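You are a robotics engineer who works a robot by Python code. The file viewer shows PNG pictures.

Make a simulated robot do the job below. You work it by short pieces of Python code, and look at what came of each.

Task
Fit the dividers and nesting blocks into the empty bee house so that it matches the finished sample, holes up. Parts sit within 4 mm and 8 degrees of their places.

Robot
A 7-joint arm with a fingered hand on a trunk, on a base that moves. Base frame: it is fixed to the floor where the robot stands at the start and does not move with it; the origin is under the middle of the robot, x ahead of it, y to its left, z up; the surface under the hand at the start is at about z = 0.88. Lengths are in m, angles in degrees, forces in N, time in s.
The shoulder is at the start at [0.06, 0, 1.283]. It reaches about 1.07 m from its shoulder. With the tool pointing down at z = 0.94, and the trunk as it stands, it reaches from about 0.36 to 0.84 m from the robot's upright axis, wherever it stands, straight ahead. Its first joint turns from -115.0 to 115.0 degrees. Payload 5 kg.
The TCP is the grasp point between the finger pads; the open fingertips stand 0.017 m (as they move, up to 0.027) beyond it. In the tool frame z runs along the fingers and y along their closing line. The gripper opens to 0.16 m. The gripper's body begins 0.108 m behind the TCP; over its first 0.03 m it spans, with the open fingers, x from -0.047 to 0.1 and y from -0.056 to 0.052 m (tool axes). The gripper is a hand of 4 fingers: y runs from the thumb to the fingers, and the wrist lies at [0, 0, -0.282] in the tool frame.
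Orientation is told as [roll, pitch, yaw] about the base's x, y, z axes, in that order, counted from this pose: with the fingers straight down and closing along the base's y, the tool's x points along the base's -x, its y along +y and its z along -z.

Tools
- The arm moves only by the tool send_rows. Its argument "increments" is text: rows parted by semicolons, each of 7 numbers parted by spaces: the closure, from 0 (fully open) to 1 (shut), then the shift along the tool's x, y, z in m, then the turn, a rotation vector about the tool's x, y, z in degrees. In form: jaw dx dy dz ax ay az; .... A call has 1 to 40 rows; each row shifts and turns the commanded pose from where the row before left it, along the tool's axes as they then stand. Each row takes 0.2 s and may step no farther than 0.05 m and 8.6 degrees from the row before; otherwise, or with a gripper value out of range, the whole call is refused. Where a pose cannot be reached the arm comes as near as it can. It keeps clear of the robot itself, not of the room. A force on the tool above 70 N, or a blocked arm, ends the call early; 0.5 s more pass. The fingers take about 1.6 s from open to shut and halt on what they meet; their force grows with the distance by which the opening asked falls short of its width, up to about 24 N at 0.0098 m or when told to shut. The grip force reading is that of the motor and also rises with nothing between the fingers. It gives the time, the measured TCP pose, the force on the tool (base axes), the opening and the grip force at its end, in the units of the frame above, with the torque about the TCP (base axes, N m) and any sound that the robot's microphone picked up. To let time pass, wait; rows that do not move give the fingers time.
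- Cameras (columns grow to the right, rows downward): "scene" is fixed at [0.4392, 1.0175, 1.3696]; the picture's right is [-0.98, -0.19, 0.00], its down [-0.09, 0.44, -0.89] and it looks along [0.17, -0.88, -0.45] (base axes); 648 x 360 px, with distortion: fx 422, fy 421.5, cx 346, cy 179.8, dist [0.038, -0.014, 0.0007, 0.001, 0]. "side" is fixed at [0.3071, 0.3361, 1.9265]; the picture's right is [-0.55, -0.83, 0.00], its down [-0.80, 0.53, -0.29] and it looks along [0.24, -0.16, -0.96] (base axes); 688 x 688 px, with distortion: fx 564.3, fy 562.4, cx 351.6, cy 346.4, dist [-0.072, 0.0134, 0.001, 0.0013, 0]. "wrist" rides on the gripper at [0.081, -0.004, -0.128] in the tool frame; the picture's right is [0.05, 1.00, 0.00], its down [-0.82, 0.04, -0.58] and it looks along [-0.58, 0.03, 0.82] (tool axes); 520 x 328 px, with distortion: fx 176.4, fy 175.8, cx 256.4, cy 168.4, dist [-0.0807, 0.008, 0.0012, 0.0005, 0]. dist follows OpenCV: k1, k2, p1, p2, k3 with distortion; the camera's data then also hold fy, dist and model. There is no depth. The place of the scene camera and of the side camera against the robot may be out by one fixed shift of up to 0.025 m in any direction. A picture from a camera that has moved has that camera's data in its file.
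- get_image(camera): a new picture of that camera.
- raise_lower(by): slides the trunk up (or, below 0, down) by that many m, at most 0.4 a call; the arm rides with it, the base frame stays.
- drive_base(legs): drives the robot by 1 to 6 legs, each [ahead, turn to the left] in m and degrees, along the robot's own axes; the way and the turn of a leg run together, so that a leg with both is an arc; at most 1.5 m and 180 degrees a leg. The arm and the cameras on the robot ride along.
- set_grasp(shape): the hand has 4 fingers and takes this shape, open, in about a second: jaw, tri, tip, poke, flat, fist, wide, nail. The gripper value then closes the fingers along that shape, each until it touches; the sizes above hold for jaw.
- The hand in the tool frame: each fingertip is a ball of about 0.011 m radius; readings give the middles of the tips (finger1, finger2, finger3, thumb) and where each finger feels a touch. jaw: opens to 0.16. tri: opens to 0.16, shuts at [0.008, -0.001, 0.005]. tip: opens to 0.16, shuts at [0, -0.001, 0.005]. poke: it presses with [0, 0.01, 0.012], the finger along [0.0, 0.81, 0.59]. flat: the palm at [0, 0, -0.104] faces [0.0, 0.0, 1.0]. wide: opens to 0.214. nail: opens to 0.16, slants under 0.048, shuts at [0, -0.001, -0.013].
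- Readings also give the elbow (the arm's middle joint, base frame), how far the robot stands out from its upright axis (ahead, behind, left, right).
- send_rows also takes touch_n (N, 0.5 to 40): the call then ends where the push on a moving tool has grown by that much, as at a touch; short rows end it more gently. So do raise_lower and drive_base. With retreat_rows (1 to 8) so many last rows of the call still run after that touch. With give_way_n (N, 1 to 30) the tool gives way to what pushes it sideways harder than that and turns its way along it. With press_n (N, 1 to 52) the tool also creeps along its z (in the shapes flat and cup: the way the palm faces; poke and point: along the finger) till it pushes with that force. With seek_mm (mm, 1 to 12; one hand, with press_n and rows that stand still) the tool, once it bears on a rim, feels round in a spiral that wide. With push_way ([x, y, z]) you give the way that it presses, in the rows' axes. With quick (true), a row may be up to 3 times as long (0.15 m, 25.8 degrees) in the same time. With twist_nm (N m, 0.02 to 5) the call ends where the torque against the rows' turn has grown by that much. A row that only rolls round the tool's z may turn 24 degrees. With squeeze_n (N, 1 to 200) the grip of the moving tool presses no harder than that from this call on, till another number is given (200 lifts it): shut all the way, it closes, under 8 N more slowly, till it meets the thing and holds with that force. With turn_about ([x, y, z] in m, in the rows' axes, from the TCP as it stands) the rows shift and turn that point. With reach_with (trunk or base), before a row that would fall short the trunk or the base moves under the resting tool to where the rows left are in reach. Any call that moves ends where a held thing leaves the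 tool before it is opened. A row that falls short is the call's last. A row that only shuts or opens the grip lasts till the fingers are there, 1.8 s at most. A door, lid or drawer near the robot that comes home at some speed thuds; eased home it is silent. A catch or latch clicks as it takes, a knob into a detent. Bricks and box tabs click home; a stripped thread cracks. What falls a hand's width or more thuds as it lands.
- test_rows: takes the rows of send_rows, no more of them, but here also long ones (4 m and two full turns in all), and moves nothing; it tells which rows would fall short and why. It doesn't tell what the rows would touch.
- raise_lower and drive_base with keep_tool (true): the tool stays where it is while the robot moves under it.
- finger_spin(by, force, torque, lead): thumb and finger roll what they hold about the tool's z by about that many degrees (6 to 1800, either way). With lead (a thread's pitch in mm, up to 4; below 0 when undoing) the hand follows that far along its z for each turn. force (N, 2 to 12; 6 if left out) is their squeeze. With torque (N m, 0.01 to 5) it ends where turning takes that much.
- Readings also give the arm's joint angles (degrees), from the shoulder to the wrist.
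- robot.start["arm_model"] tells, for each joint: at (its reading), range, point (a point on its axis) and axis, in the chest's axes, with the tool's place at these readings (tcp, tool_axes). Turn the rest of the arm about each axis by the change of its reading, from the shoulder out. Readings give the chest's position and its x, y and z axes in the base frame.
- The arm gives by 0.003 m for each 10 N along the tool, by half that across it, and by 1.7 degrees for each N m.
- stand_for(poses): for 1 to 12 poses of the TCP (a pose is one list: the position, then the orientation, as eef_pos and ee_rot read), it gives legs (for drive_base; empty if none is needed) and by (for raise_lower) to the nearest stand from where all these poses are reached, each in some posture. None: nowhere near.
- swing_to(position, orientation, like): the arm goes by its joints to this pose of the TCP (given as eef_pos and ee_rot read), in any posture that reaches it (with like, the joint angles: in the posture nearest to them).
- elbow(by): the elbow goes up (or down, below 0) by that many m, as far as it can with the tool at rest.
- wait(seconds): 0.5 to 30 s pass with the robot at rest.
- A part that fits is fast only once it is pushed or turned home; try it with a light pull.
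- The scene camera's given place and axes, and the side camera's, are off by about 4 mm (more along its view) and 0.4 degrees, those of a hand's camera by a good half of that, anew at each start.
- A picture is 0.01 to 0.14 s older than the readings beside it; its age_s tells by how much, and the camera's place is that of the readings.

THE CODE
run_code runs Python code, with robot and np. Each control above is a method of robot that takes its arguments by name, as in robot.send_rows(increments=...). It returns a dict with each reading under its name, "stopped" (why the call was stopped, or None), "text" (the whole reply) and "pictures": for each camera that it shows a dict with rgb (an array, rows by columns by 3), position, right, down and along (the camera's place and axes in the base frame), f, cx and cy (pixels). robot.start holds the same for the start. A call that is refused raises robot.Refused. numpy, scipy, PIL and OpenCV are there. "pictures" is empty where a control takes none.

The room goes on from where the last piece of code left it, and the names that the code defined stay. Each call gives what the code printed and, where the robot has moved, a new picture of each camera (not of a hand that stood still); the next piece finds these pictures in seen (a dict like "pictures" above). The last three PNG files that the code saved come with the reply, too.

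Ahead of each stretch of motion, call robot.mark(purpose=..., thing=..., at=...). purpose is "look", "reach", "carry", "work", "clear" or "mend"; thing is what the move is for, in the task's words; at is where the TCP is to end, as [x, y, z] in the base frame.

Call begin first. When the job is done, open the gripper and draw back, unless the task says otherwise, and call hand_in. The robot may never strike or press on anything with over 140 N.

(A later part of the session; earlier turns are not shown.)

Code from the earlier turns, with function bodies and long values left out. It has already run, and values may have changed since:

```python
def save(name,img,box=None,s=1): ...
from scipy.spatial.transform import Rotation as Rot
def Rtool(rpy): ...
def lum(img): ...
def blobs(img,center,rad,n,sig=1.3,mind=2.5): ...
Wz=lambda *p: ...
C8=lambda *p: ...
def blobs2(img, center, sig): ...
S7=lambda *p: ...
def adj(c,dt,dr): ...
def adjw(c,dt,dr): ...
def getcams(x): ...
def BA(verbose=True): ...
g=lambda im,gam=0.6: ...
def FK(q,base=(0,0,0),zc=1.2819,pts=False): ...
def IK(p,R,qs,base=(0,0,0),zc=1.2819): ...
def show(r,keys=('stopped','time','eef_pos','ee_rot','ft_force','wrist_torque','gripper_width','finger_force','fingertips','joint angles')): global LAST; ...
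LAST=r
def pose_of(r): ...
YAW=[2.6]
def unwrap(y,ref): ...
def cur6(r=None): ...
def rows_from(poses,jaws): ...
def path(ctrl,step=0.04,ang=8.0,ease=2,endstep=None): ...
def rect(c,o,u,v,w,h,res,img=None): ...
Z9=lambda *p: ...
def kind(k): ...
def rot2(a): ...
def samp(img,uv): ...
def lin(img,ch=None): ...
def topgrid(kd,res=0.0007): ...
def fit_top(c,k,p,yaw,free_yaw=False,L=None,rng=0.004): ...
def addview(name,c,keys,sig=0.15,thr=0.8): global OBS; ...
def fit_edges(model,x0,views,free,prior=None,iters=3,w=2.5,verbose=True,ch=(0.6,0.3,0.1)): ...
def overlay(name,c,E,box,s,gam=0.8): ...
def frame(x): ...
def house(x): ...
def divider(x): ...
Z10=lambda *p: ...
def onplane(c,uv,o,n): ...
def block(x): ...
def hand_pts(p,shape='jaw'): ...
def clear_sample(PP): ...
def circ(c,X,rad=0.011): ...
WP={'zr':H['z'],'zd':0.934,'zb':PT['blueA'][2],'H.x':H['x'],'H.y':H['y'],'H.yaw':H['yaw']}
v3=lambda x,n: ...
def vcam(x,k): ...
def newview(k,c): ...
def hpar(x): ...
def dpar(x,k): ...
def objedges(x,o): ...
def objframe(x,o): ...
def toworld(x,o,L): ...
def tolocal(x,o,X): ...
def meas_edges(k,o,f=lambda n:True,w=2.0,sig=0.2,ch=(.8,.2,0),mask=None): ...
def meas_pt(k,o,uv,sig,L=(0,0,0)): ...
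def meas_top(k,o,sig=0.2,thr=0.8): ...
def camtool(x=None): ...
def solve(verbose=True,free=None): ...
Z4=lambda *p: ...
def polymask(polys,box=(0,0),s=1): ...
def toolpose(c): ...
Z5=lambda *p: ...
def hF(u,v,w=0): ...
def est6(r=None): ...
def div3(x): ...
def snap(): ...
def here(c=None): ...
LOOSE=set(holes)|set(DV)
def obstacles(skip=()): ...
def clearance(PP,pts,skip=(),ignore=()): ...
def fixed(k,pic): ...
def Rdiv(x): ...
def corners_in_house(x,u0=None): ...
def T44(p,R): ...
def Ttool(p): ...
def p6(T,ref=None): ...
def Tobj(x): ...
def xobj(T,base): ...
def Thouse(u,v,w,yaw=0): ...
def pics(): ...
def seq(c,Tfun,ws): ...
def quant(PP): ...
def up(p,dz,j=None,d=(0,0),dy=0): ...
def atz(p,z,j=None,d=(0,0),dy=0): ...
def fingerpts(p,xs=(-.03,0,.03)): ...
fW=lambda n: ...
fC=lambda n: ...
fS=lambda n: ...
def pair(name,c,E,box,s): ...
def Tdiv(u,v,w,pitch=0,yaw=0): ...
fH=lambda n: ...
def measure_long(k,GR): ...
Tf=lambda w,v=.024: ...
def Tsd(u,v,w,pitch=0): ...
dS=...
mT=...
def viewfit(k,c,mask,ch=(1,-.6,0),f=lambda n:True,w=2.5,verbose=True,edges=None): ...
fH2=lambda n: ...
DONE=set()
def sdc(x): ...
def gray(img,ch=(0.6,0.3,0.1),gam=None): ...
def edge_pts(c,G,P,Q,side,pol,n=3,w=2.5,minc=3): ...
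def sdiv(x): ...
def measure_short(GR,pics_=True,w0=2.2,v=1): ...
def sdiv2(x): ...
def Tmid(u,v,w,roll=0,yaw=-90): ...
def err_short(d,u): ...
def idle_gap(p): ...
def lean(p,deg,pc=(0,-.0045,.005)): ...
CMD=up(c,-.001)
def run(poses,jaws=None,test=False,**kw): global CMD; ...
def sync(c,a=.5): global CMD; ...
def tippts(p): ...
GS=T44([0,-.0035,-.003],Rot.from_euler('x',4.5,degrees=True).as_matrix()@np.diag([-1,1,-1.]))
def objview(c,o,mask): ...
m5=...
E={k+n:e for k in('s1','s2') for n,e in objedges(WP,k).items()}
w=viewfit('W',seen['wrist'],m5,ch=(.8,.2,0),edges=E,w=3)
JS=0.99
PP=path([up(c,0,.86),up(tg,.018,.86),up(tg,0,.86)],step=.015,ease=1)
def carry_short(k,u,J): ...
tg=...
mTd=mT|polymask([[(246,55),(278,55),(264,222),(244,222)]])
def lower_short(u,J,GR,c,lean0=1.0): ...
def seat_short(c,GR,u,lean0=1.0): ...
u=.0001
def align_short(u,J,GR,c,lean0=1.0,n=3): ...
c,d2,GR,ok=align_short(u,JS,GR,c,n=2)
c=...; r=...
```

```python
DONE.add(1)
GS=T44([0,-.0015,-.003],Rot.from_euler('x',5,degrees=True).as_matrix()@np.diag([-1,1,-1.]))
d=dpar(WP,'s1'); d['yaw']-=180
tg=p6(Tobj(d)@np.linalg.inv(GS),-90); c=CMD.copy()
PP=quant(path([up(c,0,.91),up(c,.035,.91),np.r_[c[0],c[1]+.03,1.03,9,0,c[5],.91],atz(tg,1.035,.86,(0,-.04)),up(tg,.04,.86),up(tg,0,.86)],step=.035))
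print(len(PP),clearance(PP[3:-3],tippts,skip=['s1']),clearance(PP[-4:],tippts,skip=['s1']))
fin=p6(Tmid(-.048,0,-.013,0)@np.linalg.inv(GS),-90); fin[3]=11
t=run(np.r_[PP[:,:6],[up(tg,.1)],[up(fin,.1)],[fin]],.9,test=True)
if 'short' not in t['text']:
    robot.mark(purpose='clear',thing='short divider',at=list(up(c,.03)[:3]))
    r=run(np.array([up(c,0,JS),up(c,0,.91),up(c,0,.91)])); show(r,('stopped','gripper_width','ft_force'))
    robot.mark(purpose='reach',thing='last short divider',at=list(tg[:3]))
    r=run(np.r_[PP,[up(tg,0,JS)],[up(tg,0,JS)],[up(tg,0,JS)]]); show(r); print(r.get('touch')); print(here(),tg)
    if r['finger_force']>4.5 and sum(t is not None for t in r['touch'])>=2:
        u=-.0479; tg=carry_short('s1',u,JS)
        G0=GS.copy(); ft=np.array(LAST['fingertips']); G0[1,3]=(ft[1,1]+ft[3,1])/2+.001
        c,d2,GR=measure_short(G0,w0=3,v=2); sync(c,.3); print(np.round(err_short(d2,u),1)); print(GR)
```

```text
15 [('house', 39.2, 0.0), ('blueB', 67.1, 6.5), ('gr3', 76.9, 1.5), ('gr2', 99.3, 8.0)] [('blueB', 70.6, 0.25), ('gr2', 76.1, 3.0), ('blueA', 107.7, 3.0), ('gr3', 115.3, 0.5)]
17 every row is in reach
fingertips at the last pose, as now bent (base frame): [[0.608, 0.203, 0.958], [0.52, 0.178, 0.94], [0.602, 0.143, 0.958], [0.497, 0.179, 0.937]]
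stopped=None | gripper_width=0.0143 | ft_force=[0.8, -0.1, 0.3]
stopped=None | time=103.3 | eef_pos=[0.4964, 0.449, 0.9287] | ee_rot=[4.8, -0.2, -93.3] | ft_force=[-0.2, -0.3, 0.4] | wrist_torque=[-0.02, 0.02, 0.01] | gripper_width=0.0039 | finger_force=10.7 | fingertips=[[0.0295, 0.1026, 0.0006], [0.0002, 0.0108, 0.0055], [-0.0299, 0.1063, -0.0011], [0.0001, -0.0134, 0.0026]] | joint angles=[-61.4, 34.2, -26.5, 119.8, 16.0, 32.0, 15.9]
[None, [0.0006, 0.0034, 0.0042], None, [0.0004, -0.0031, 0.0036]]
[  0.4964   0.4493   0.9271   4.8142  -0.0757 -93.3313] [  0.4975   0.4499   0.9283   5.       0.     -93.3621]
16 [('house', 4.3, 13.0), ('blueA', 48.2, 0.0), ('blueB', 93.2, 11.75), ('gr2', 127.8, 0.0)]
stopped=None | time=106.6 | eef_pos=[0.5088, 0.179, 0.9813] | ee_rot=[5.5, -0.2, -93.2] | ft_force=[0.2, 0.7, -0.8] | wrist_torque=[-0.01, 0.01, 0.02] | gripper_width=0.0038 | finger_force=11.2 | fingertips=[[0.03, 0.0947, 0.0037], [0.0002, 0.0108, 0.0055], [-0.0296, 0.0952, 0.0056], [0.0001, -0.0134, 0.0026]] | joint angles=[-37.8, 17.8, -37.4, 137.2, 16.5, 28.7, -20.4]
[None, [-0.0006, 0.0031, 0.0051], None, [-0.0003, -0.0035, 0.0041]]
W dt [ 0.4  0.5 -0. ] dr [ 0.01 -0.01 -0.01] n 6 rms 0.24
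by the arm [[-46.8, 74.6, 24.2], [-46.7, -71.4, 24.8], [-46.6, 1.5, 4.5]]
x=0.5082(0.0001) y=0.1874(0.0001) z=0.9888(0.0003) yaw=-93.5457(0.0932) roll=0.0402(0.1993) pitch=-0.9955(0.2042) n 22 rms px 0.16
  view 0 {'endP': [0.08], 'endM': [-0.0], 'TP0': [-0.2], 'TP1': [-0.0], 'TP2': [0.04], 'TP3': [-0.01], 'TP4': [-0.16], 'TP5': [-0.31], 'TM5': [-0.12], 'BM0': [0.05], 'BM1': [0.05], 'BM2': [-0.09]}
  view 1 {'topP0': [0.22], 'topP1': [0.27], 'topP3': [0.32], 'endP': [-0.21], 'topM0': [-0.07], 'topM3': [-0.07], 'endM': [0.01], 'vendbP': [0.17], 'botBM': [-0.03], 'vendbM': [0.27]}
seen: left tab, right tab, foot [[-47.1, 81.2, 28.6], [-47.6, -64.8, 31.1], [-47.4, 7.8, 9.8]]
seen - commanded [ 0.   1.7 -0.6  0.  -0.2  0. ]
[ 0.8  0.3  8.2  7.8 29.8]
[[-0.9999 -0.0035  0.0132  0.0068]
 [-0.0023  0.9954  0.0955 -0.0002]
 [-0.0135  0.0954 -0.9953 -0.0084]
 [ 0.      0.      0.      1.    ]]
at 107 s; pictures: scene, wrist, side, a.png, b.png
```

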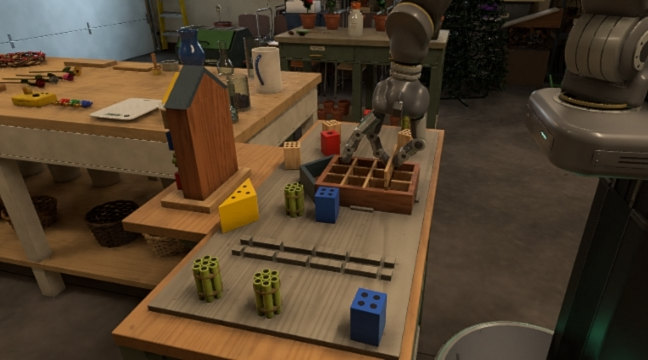

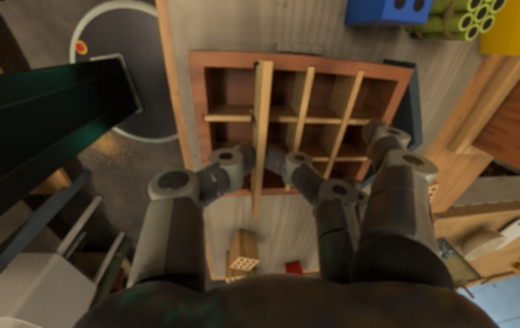

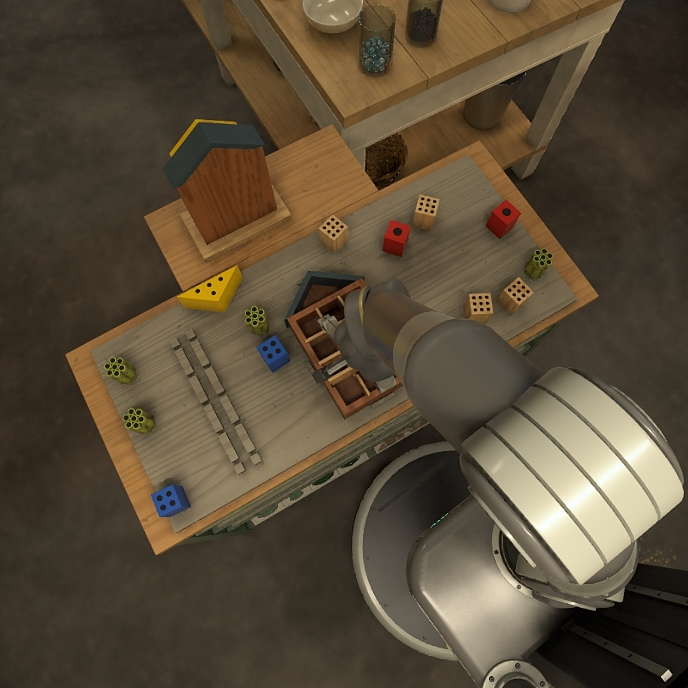

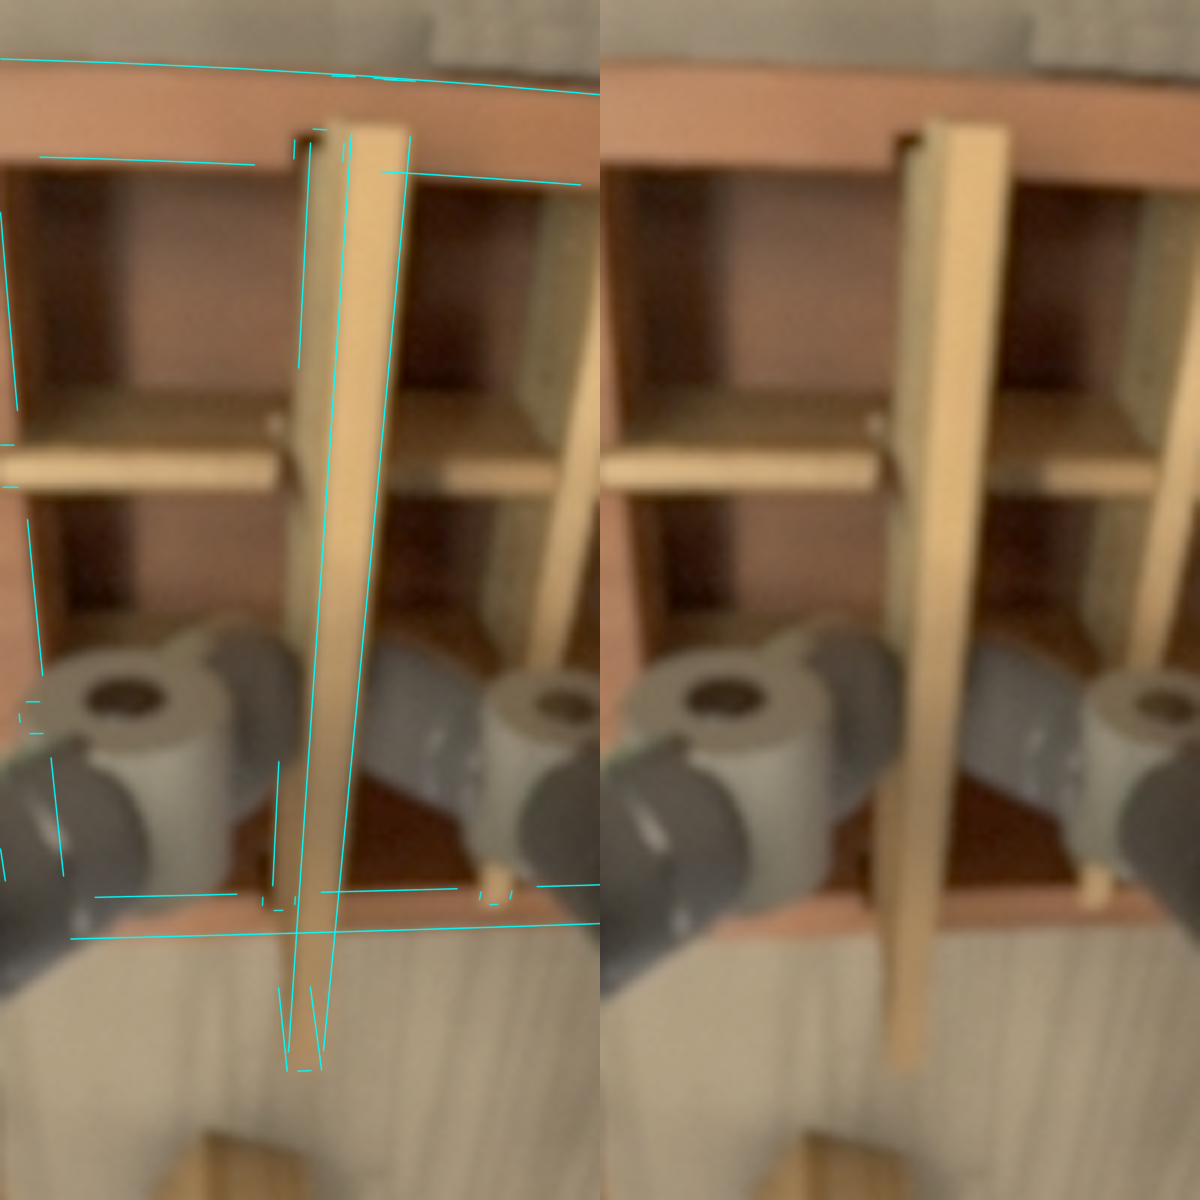

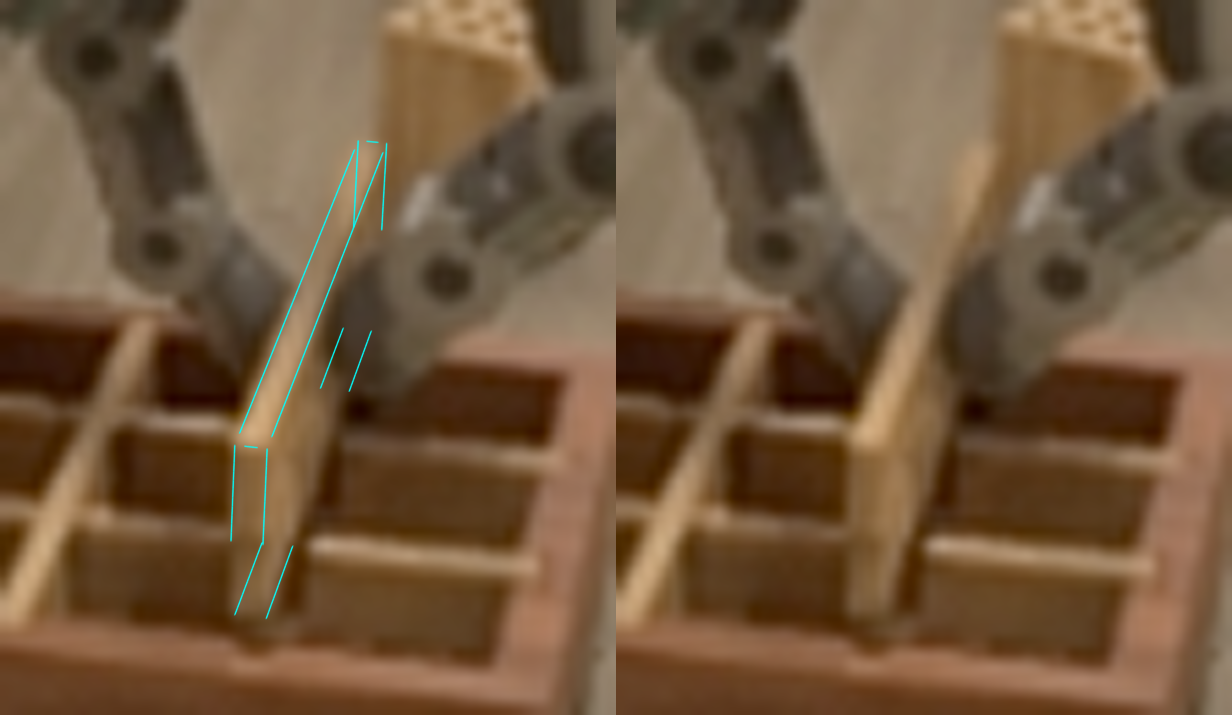

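```python
_vf=viewfit
def viewfit(k,c,mask,ch='rgb',**kw): return _vf(k,c,mask,ch,**kw)
G0=GS.copy(); G0[:3,3]=[-.0003,-.0002,-.005]
c,d2,GR=measure_short(G0,w0=2.2,v=2); print(np.round(err_short(d2,u),1)); print(GR,c)
w=viewfit('W',snap(),mTd,f=fH2,w=3); overlay('c.png',w,objedges(WP,'H'),(180,40,430,210),5,.7)
```

```text
W dt [ 0.7  0.5 -0.2] dr [ 0.02 -0.02 -0.  ] n 6 rms 0.15
by the arm [[-46.6, 74.3, 26.0], [-46.5, -71.7, 26.6], [-46.4, 1.2, 6.3]]
x=0.5086(0.0001) y=0.1843(0.0018) z=0.9875(0.0011) yaw=-93.5459(0.0845) roll=-0.1604(0.2338) pitch=-1.0582(0.2749) n 21 rms px 0.13
  view 0 {'endP': [0.08], 'TP0': [-0.12], 'TP1': [-0.02], 'TP2': [0.03], 'TP3': [0.03], 'TP4': [-0.07], 'TP5': [-0.17], 'TM5': [-0.03], 'BM0': [0.1], 'BM1': [0.01], 'BM2': [-0.09]}
  view 1 {'topP0': [0.2], 'topP1': [0.25], 'topP3': [0.2], 'endP': [-0.22], 'topM0': [0.0], 'topM3': [0.0], 'endM': [0.0], 'vendbP': [0.15], 'botBM': [-0.0], 'vendbM': [0.25]}
seen: left tab, right tab, foot [[-46.7, 78.1, 27.2], [-47.2, -67.9, 29.9], [-47.0, 4.8, 8.5]]
[ 1.2  0.7  5.1  4.8 28.6]
[[-0.9999 -0.0037  0.0143  0.0038]
 [-0.0023  0.9951  0.0991 -0.0001]
 [-0.0146  0.0991 -0.995  -0.0072]
 [ 0.      0.      0.      1.    ]] [  0.5092   0.1805   0.9804   5.5235  -0.2378 -93.3357]
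W dt [ 0.6  0.5 -0.2] dr [ 0.02 -0.02 -0.01] n 6 rms 0.18
at 107 s; pictures: a.png, b.png, c.png
```

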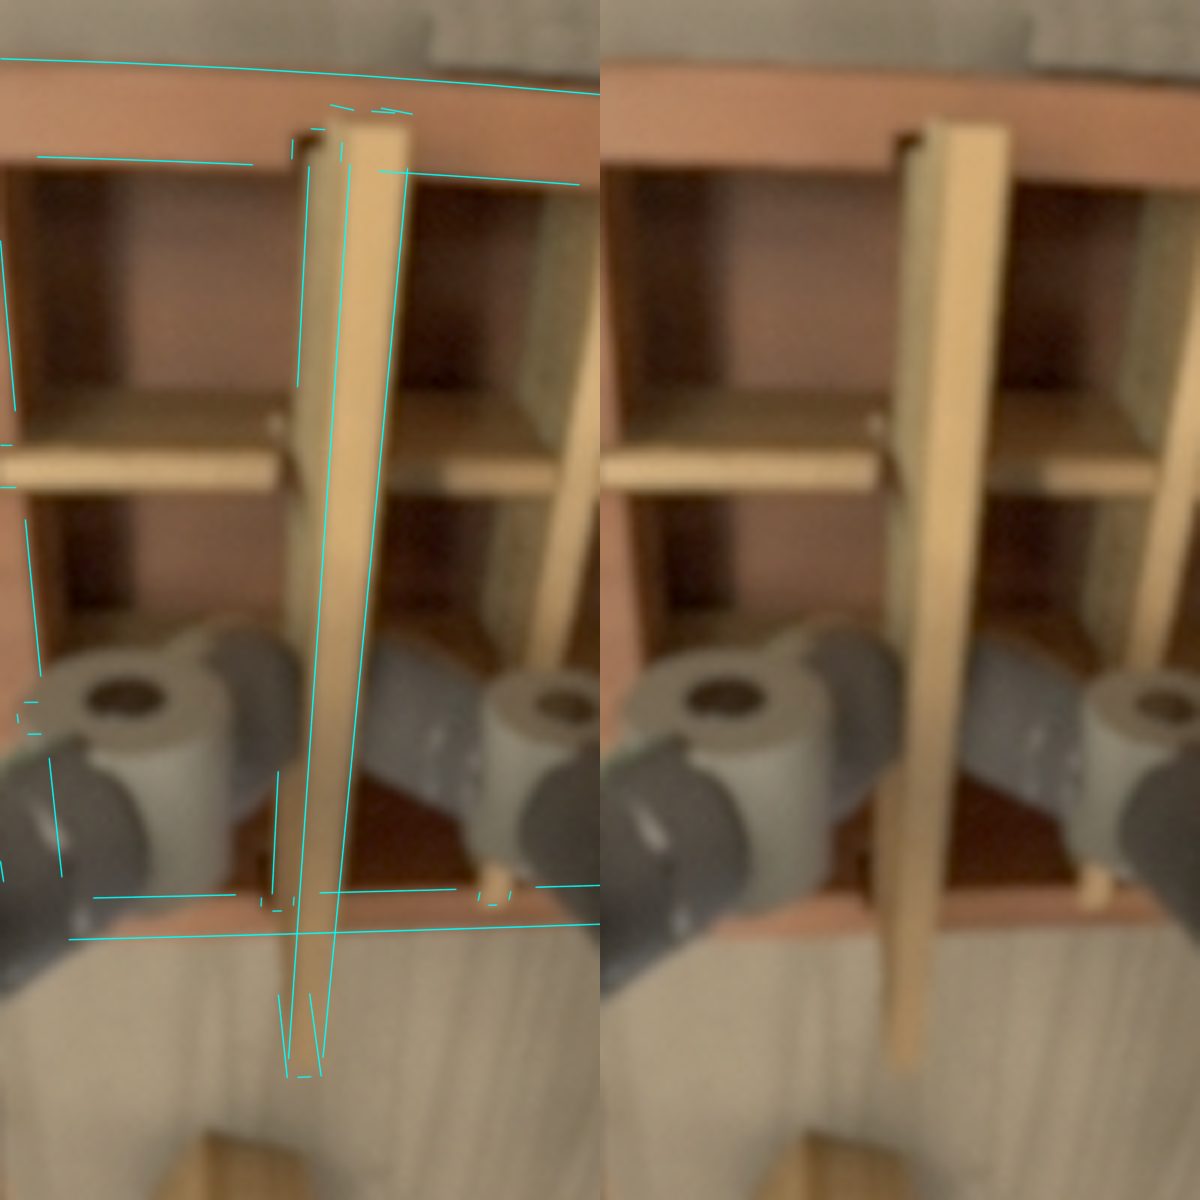

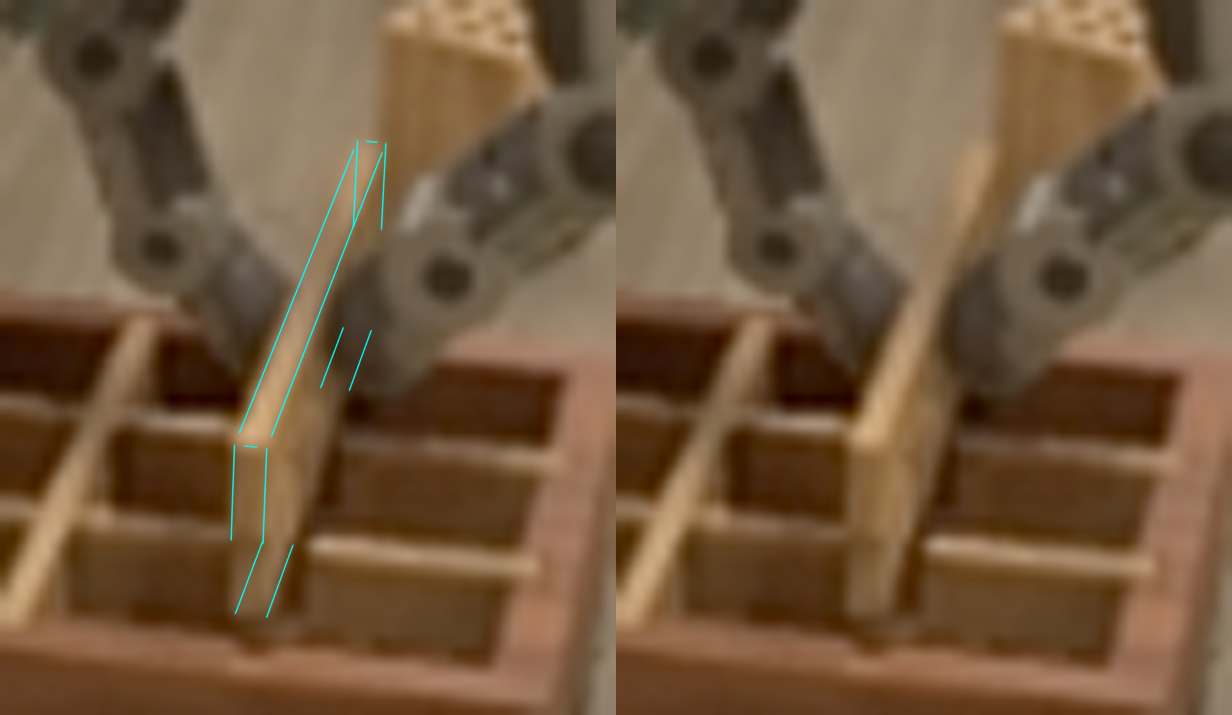

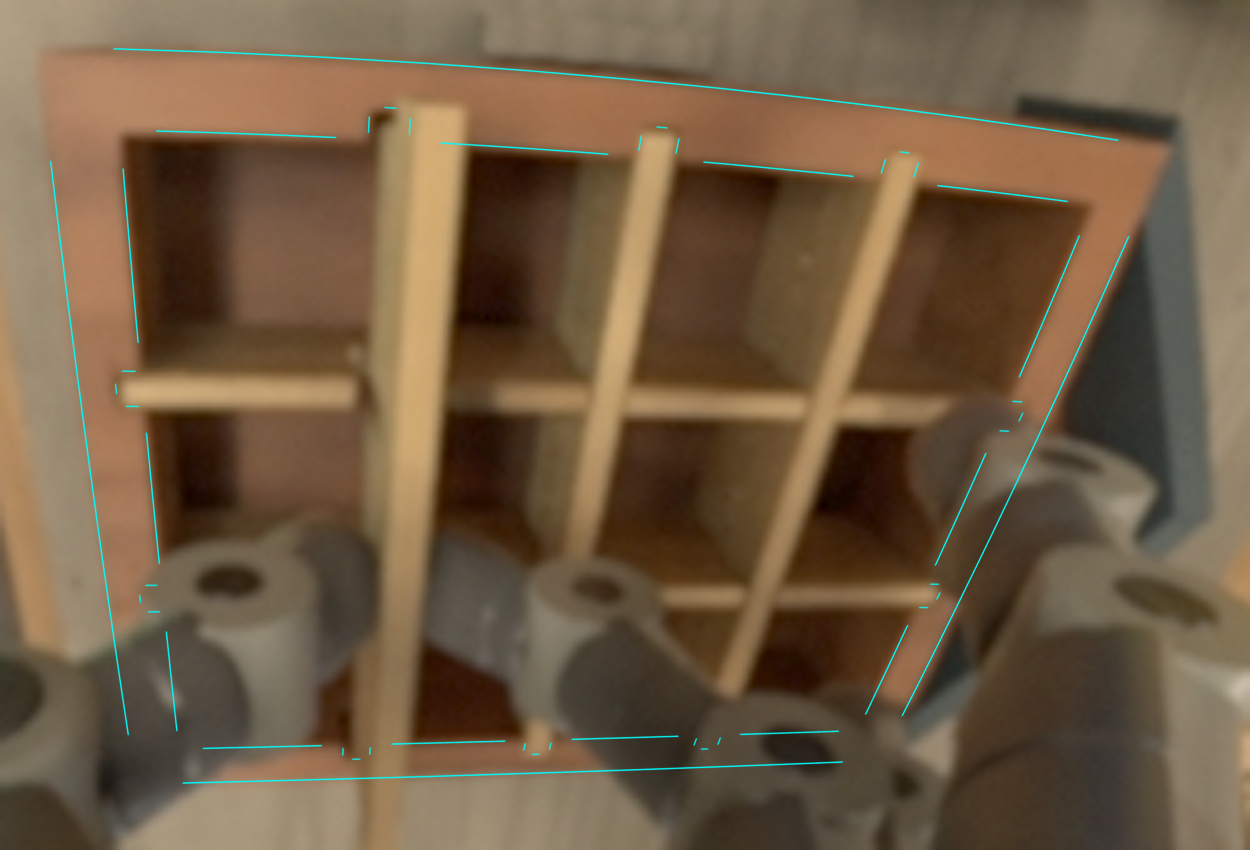

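```python
def grid_edges():
    x=hpar(WP); F,R=frame(x); U,V=R[:,0],R[:,1]; E={}; a,b,t=.093,.069,.012
    for sg,nm in((1,'L'),(-1,'R')):
        for i in range(4):
            u=(i-1.5)*.048; E[f'in{nm}{i}']=(F(u-.016,sg*b),F(u+.016,sg*b),sg*V,1,2)
            for q in(1,-1): E[f'ld{nm}{i}{q}']=(F(u-.015,sg*.024+q*.003),F(u+.015,sg*.024+q*.003),-q*V,1,1)
        E['out'+nm]=(F(-a,sg*(b+t)),F(a,sg*(b+t)),-sg*V,0,9)
    for sg,nm in((1,'F'),(-1,'N')):
        for i in range(3):
            v=(i-1)*.048; E[f'in{nm}{i}']=(F(sg*a,v-.016),F(sg*a,v+.016),sg*U,1,2)
        E['out'+nm]=(F(sg*(a+t),-b+.005),F(sg*(a+t),b-.005),-sg*U,1,6)
    for j in DONE:
        for i in range(3):
            v=(i-1)*.048
            for q in(1,-1): E[f'sd{j}{i}{q}']=(F((j-1)*.048+q*.003,v-.015),F((j-1)*.048+q*.003,v+.015),-q*U,1,1)
    return E
def viewfit(k,c,mask,ch='rgb',**kw):
    if 'edges' not in kw: kw['edges']=grid_edges(); kw.pop('f',None)
    return _vf(k,c,mask,ch,**kw)
G0=GR.copy(); G0[:3,3]=[.0016,-.0002,-.0058]
c,d2,GR=measure_short(G0,w0=2.2,v=2); print(np.round(err_short(d2,u),1)); print(GR,c)
```

```text
W dt [ 0.8  0.8 -0.8] dr [ 0.02  0.   -0.2 ] n 29 rms 0.30
by the arm [[-46.6, 76.2, 25.2], [-47.6, -69.8, 27.9], [-47.2, 2.9, 6.5]]
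x=0.5085(0.0001) y=0.1832(0.0001) z=0.9858(0.0003) yaw=-93.6401(0.0951) roll=-0.2992(0.2214) pitch=-0.2040(0.2451) n 22 rms px 0.26
  view 0 {'endP': [-0.2], 'endM': [-0.05], 'TP0': [-0.17], 'TP1': [-0.11], 'TP2': [0.05], 'TP3': [0.1], 'TP4': [-0.09], 'TP5': [-0.09], 'TM5': [0.18], 'BM0': [0.06], 'BM1': [0.11], 'BM2': [-0.11]}
  view 1 {'topP0': [0.29], 'topP1': [0.4], 'topP3': [0.55], 'endP': [0.7], 'topM0': [-0.09], 'topM3': [-0.35], 'endM': [0.03], 'vendbP': [0.2], 'botBM': [-0.14], 'vendbM': [0.35]}
seen: left tab, right tab, foot [[-46.6, 77.3, 26.6], [-47.4, -68.7, 27.1], [-47.1, 4.3, 6.8]]
[ 1.3  0.5  4.3  4.3 26.8]
[[-1.     -0.0019 -0.0005  0.0024]
 [-0.0019  0.9949  0.1011 -0.    ]
 [ 0.0003  0.1011 -0.9949 -0.0061]
 [ 0.      0.      0.      1.    ]] [  0.5089   0.1808   0.9798   5.5057  -0.2312 -93.5305]
at 107 s; pictures: a.png, b.png
```

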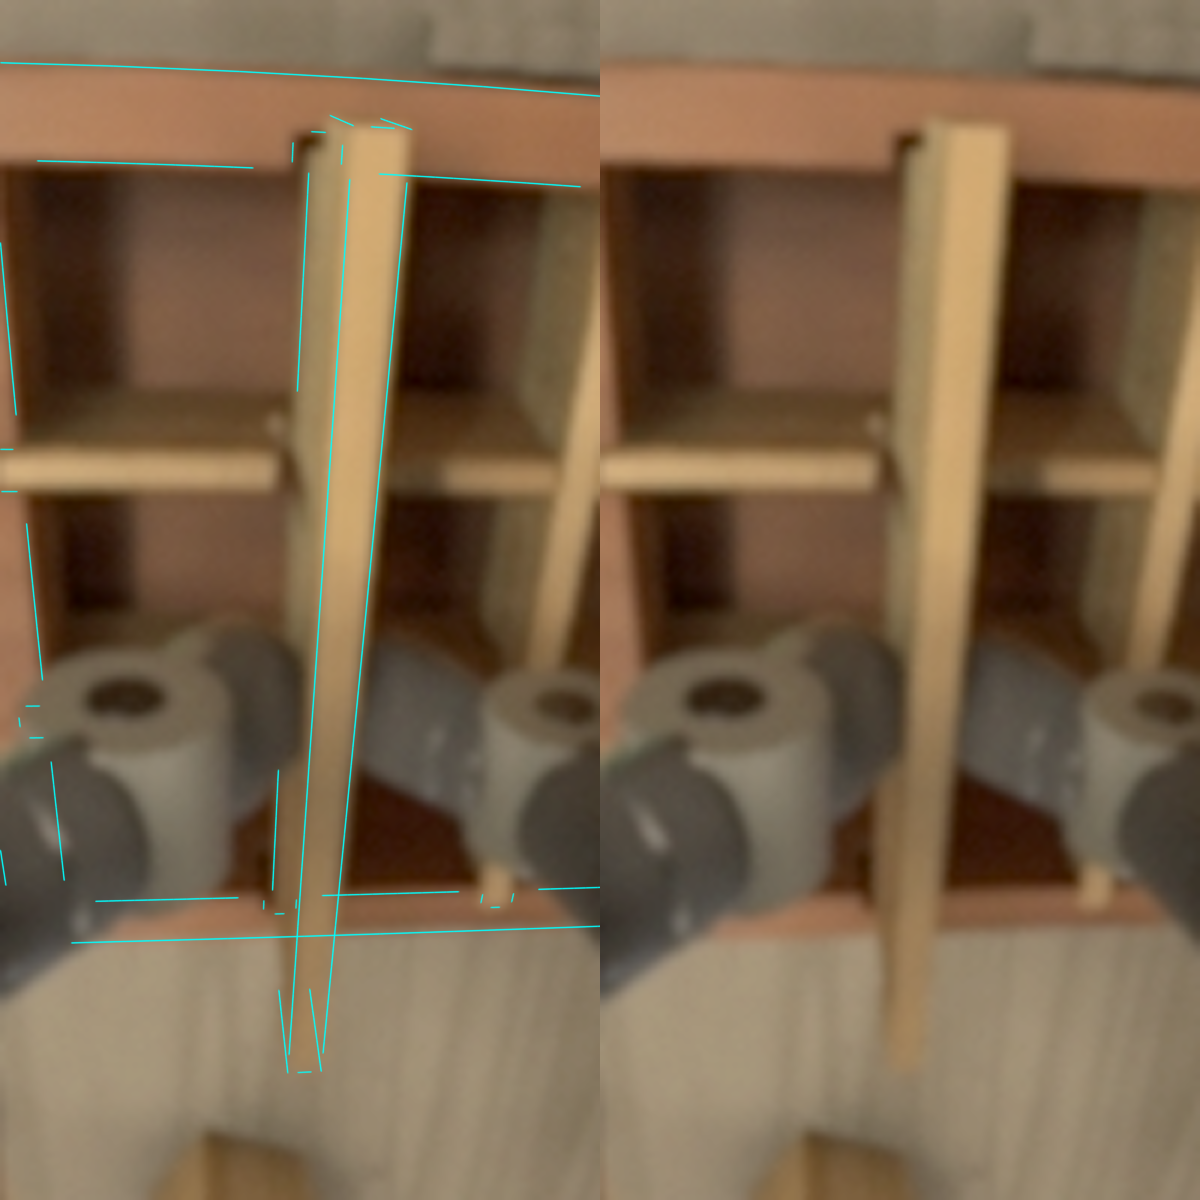

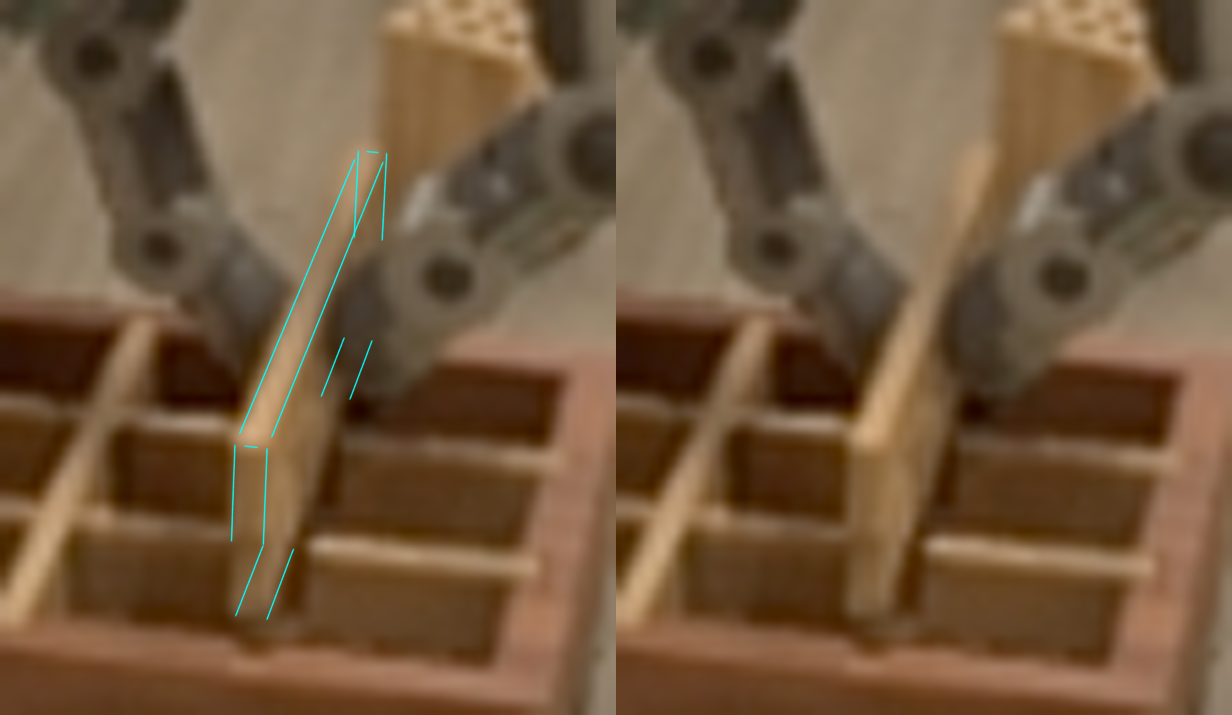

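```python
c,d2,GR,ok=lower_short(u,JS,GR,c,1.5)
e=err_short(d2,u)
if not ok and not LAST['stopped'] and 0<e[4]<5 and abs(d2['pitch'])<1: c,d2,GR,ok=align_short(u,JS,GR,c,1.5,n=2)
if ok:
    ft=np.array(LAST['fingertips']); pc=(ft[1]+ft[3])/2; PP=[c]
    for w in np.r_[.001,.0002,-.0006,-.0016,-.003,-.005,-.0075,-.01,-.012,-.014,-.016,-.018]:
        f=np.clip((-w-.003)/.010,0,1); p=lean(p6(Tmid(u,0,w,1.5*(1-.5*f))@np.linalg.inv(GR)),5*f,pc)
        if idle_gap(p)<1.8: break
        PP.append(p); wl=w
    print(wl,PP[-1])
    r=run(np.array(PP),JS,touch_n=5); show(r); c=here(); print(sdc(xobj(Ttool(c)@GR,dS)))
    save('c.png',g(snap()['rgb'],.7),(140,20,440,250),4)
```

```text
by the arm [[-48.8, 72.1, 23.8], [-48.8, -73.9, 23.2], [-48.4, -0.8, 3.5]]
x=0.5058(0.0001) y=0.1781(0.0001) z=0.9825(0.0003) yaw=-93.3174(0.0956) roll=1.1542(0.2106) pitch=0.0635(0.2241) n 22 rms px 0.24
seen: left tab, right tab, foot [[-48.8, 72.1, 23.6], [-48.8, -73.9, 23.4], [-48.4, -0.8, 3.5]]
seen - commanded [-0.8  0.6 -0.2 -0.4  0.1 -0.1]
A [-0.9 -0.9 -0.9 -0.8 23.5]
stopped=None | ft_force=[0.2, -1.0, 0.2] | joint angles=[-30.9, 20.0, -30.7, 139.2, 25.5, 21.1, -26.3]
by the arm [[-46.4, 73.5, 2.9], [-46.3, -72.5, 2.7], [-45.8, 0.5, -17.2]]
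x=0.5083(0.0001) y=0.1793(0.0001) z=0.9614(0.0003) yaw=-93.2450(0.0970) roll=1.7902(0.2176) pitch=0.2525(0.2198) n 21 rms px 0.28
seen: left tab, right tab, foot [[-46.3, 73.5, 2.7], [-46.1, -72.5, 2.0], [-45.6, 0.6, -17.6]]
seen - commanded [ 1.   0.7  0.2  0.   0.1 -0. ]
B [1.6 1.8 0.5 0.6 2.4]
by the arm [[-48.2, 72.6, 2.2], [-47.8, -73.4, 2.9], [-47.3, -0.5, -17.5]]
x=0.5062(0.0001) y=0.1790(0.0001) z=0.9622(0.0003) yaw=-92.2612(0.1086) roll=2.1080(0.2210) pitch=0.0256(0.2038) n 21 rms px 0.27
seen: left tab, right tab, foot [[-49.5, 73.0, 3.3], [-46.8, -73.0, 3.2], [-47.4, 0.0, -16.8]]
seen - commanded [ 0.3  0.1  1.1  0.4 -0.3  0.1]
C [-1.6  1.1  0.   0.   3.2]
by the arm [[-48.2, 72.9, 1.6], [-48.0, -73.1, 1.8], [-47.7, -0.1, -18.3]]
x=0.5066(0.0001) y=0.1789(0.0001) z=0.9604(0.0003) yaw=-92.5832(0.1150) roll=1.0570(0.2593) pitch=-0.2313(0.2062) n 20 rms px 0.36
seen: left tab, right tab, foot [[-49.1, 72.9, 1.1], [-47.1, -73.1, 1.7], [-47.7, -0.2, -18.6]]
seen - commanded [ 0.1 -0.   0.8 -0.2 -0.2  0.2]
C [-1.2  0.8 -0.1 -0.2  1.4]
at 111 s; pictures: scene, wrist, side, a.png, b.png
```

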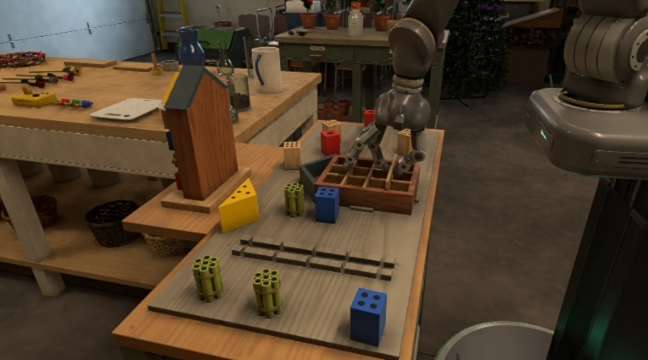

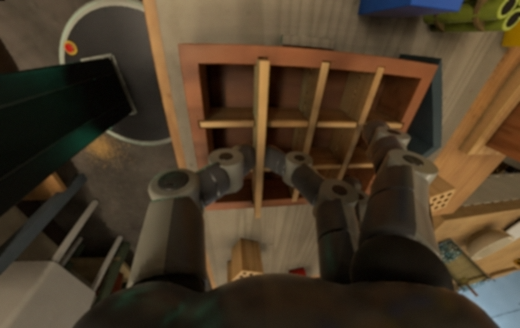

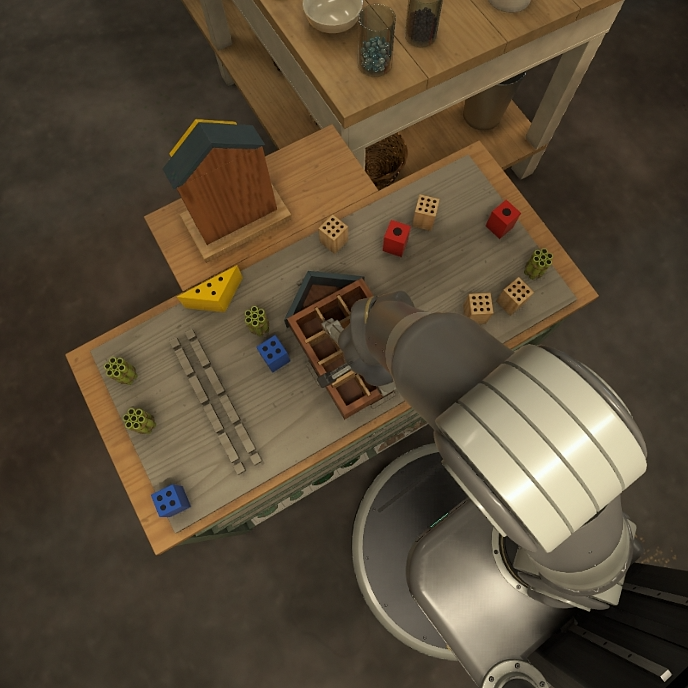

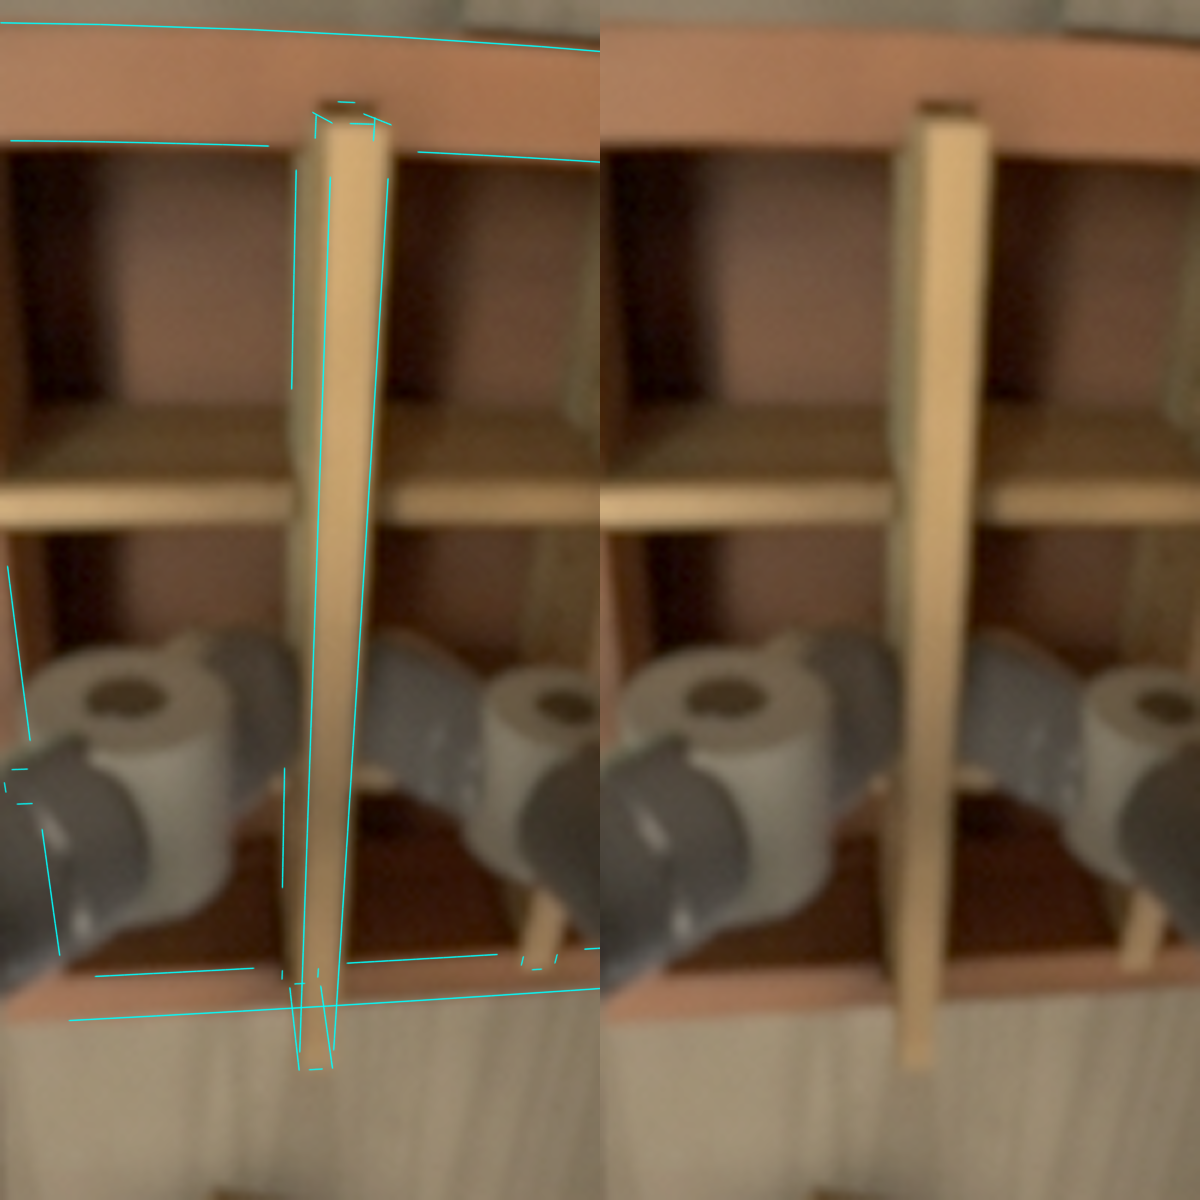

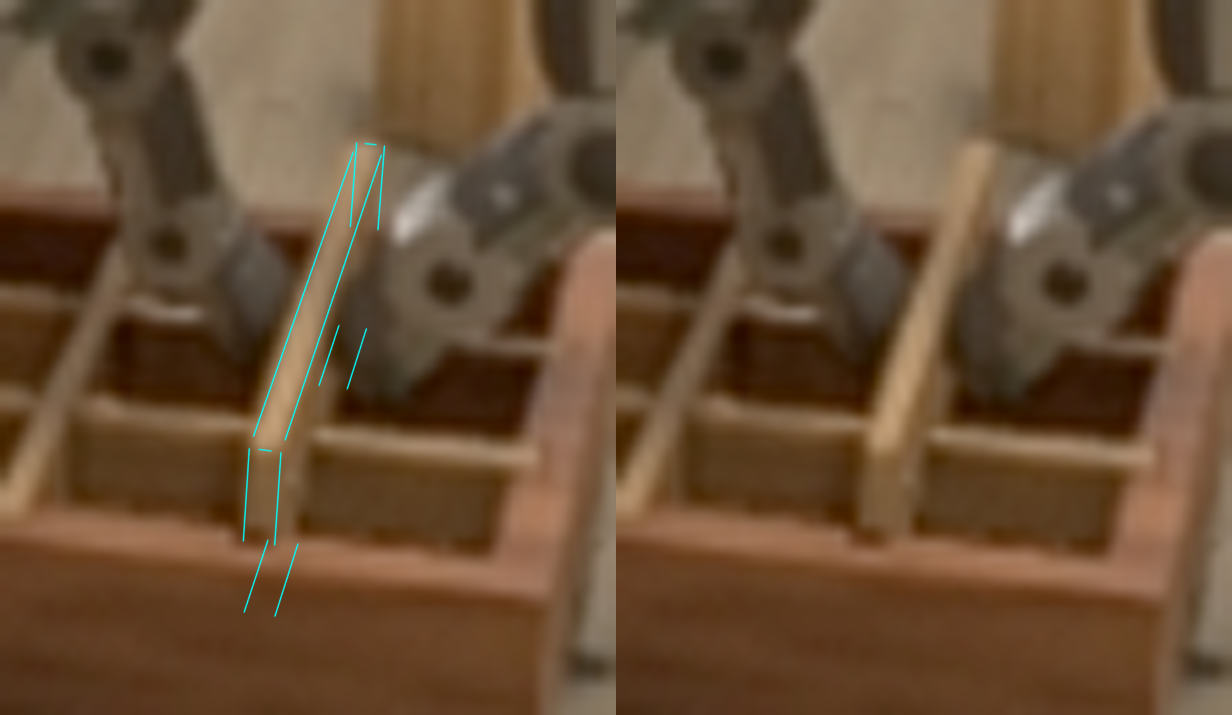

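```python
print(GR)
tg=p6(Tmid(u,.0006,.0012,1.5)@np.linalg.inv(GR)); tg[5]=c[5]+.3; print((tg-c)*[1000,1000,1000,1,1,1])
r=run(np.array([c,tg,tg,tg]),JS); c,d2,GR=measure_short(GR); sync(c); e=err_short(d2,u); print('C',np.round(e,1)); print(GR)
```

```text
[[-0.9996  0.0272 -0.0046  0.0027]
 [ 0.0266  0.9951  0.0957 -0.0001]
 [ 0.0072  0.0955 -0.9954 -0.0061]
 [ 0.      0.      0.      1.    ]]
[ 0.0891  0.6687 -0.2062  0.4365  0.2434  0.3   ]
by the arm [[-48.1, 73.0, 0.6], [-46.2, -73.0, 0.7], [-46.6, -0.0, -19.3]]
x=0.5075(0.0001) y=0.1789(0.0001) z=0.9596(0.0003) yaw=-93.4100(0.1029) roll=1.6208(0.1996) pitch=-0.1968(0.2163) n 20 rms px 0.29
seen: left tab, right tab, foot [[-46.9, 72.9, 0.3], [-47.1, -73.1, 0.8], [-46.4, -0.2, -19.4]]
seen - commanded [ 0.8 -0.7 -0.1 -0.  -0.2 -0.2]
C [ 1.   0.8 -0.1 -0.2  0.6]
[[-0.9999  0.0131 -0.0019  0.0026]
 [ 0.0129  0.9953  0.0955  0.    ]
 [ 0.0032  0.0955 -0.9954 -0.006 ]
 [ 0.      0.      0.      1.    ]]
at 112 s; pictures: scene, wrist, side, a.png, b.png
```

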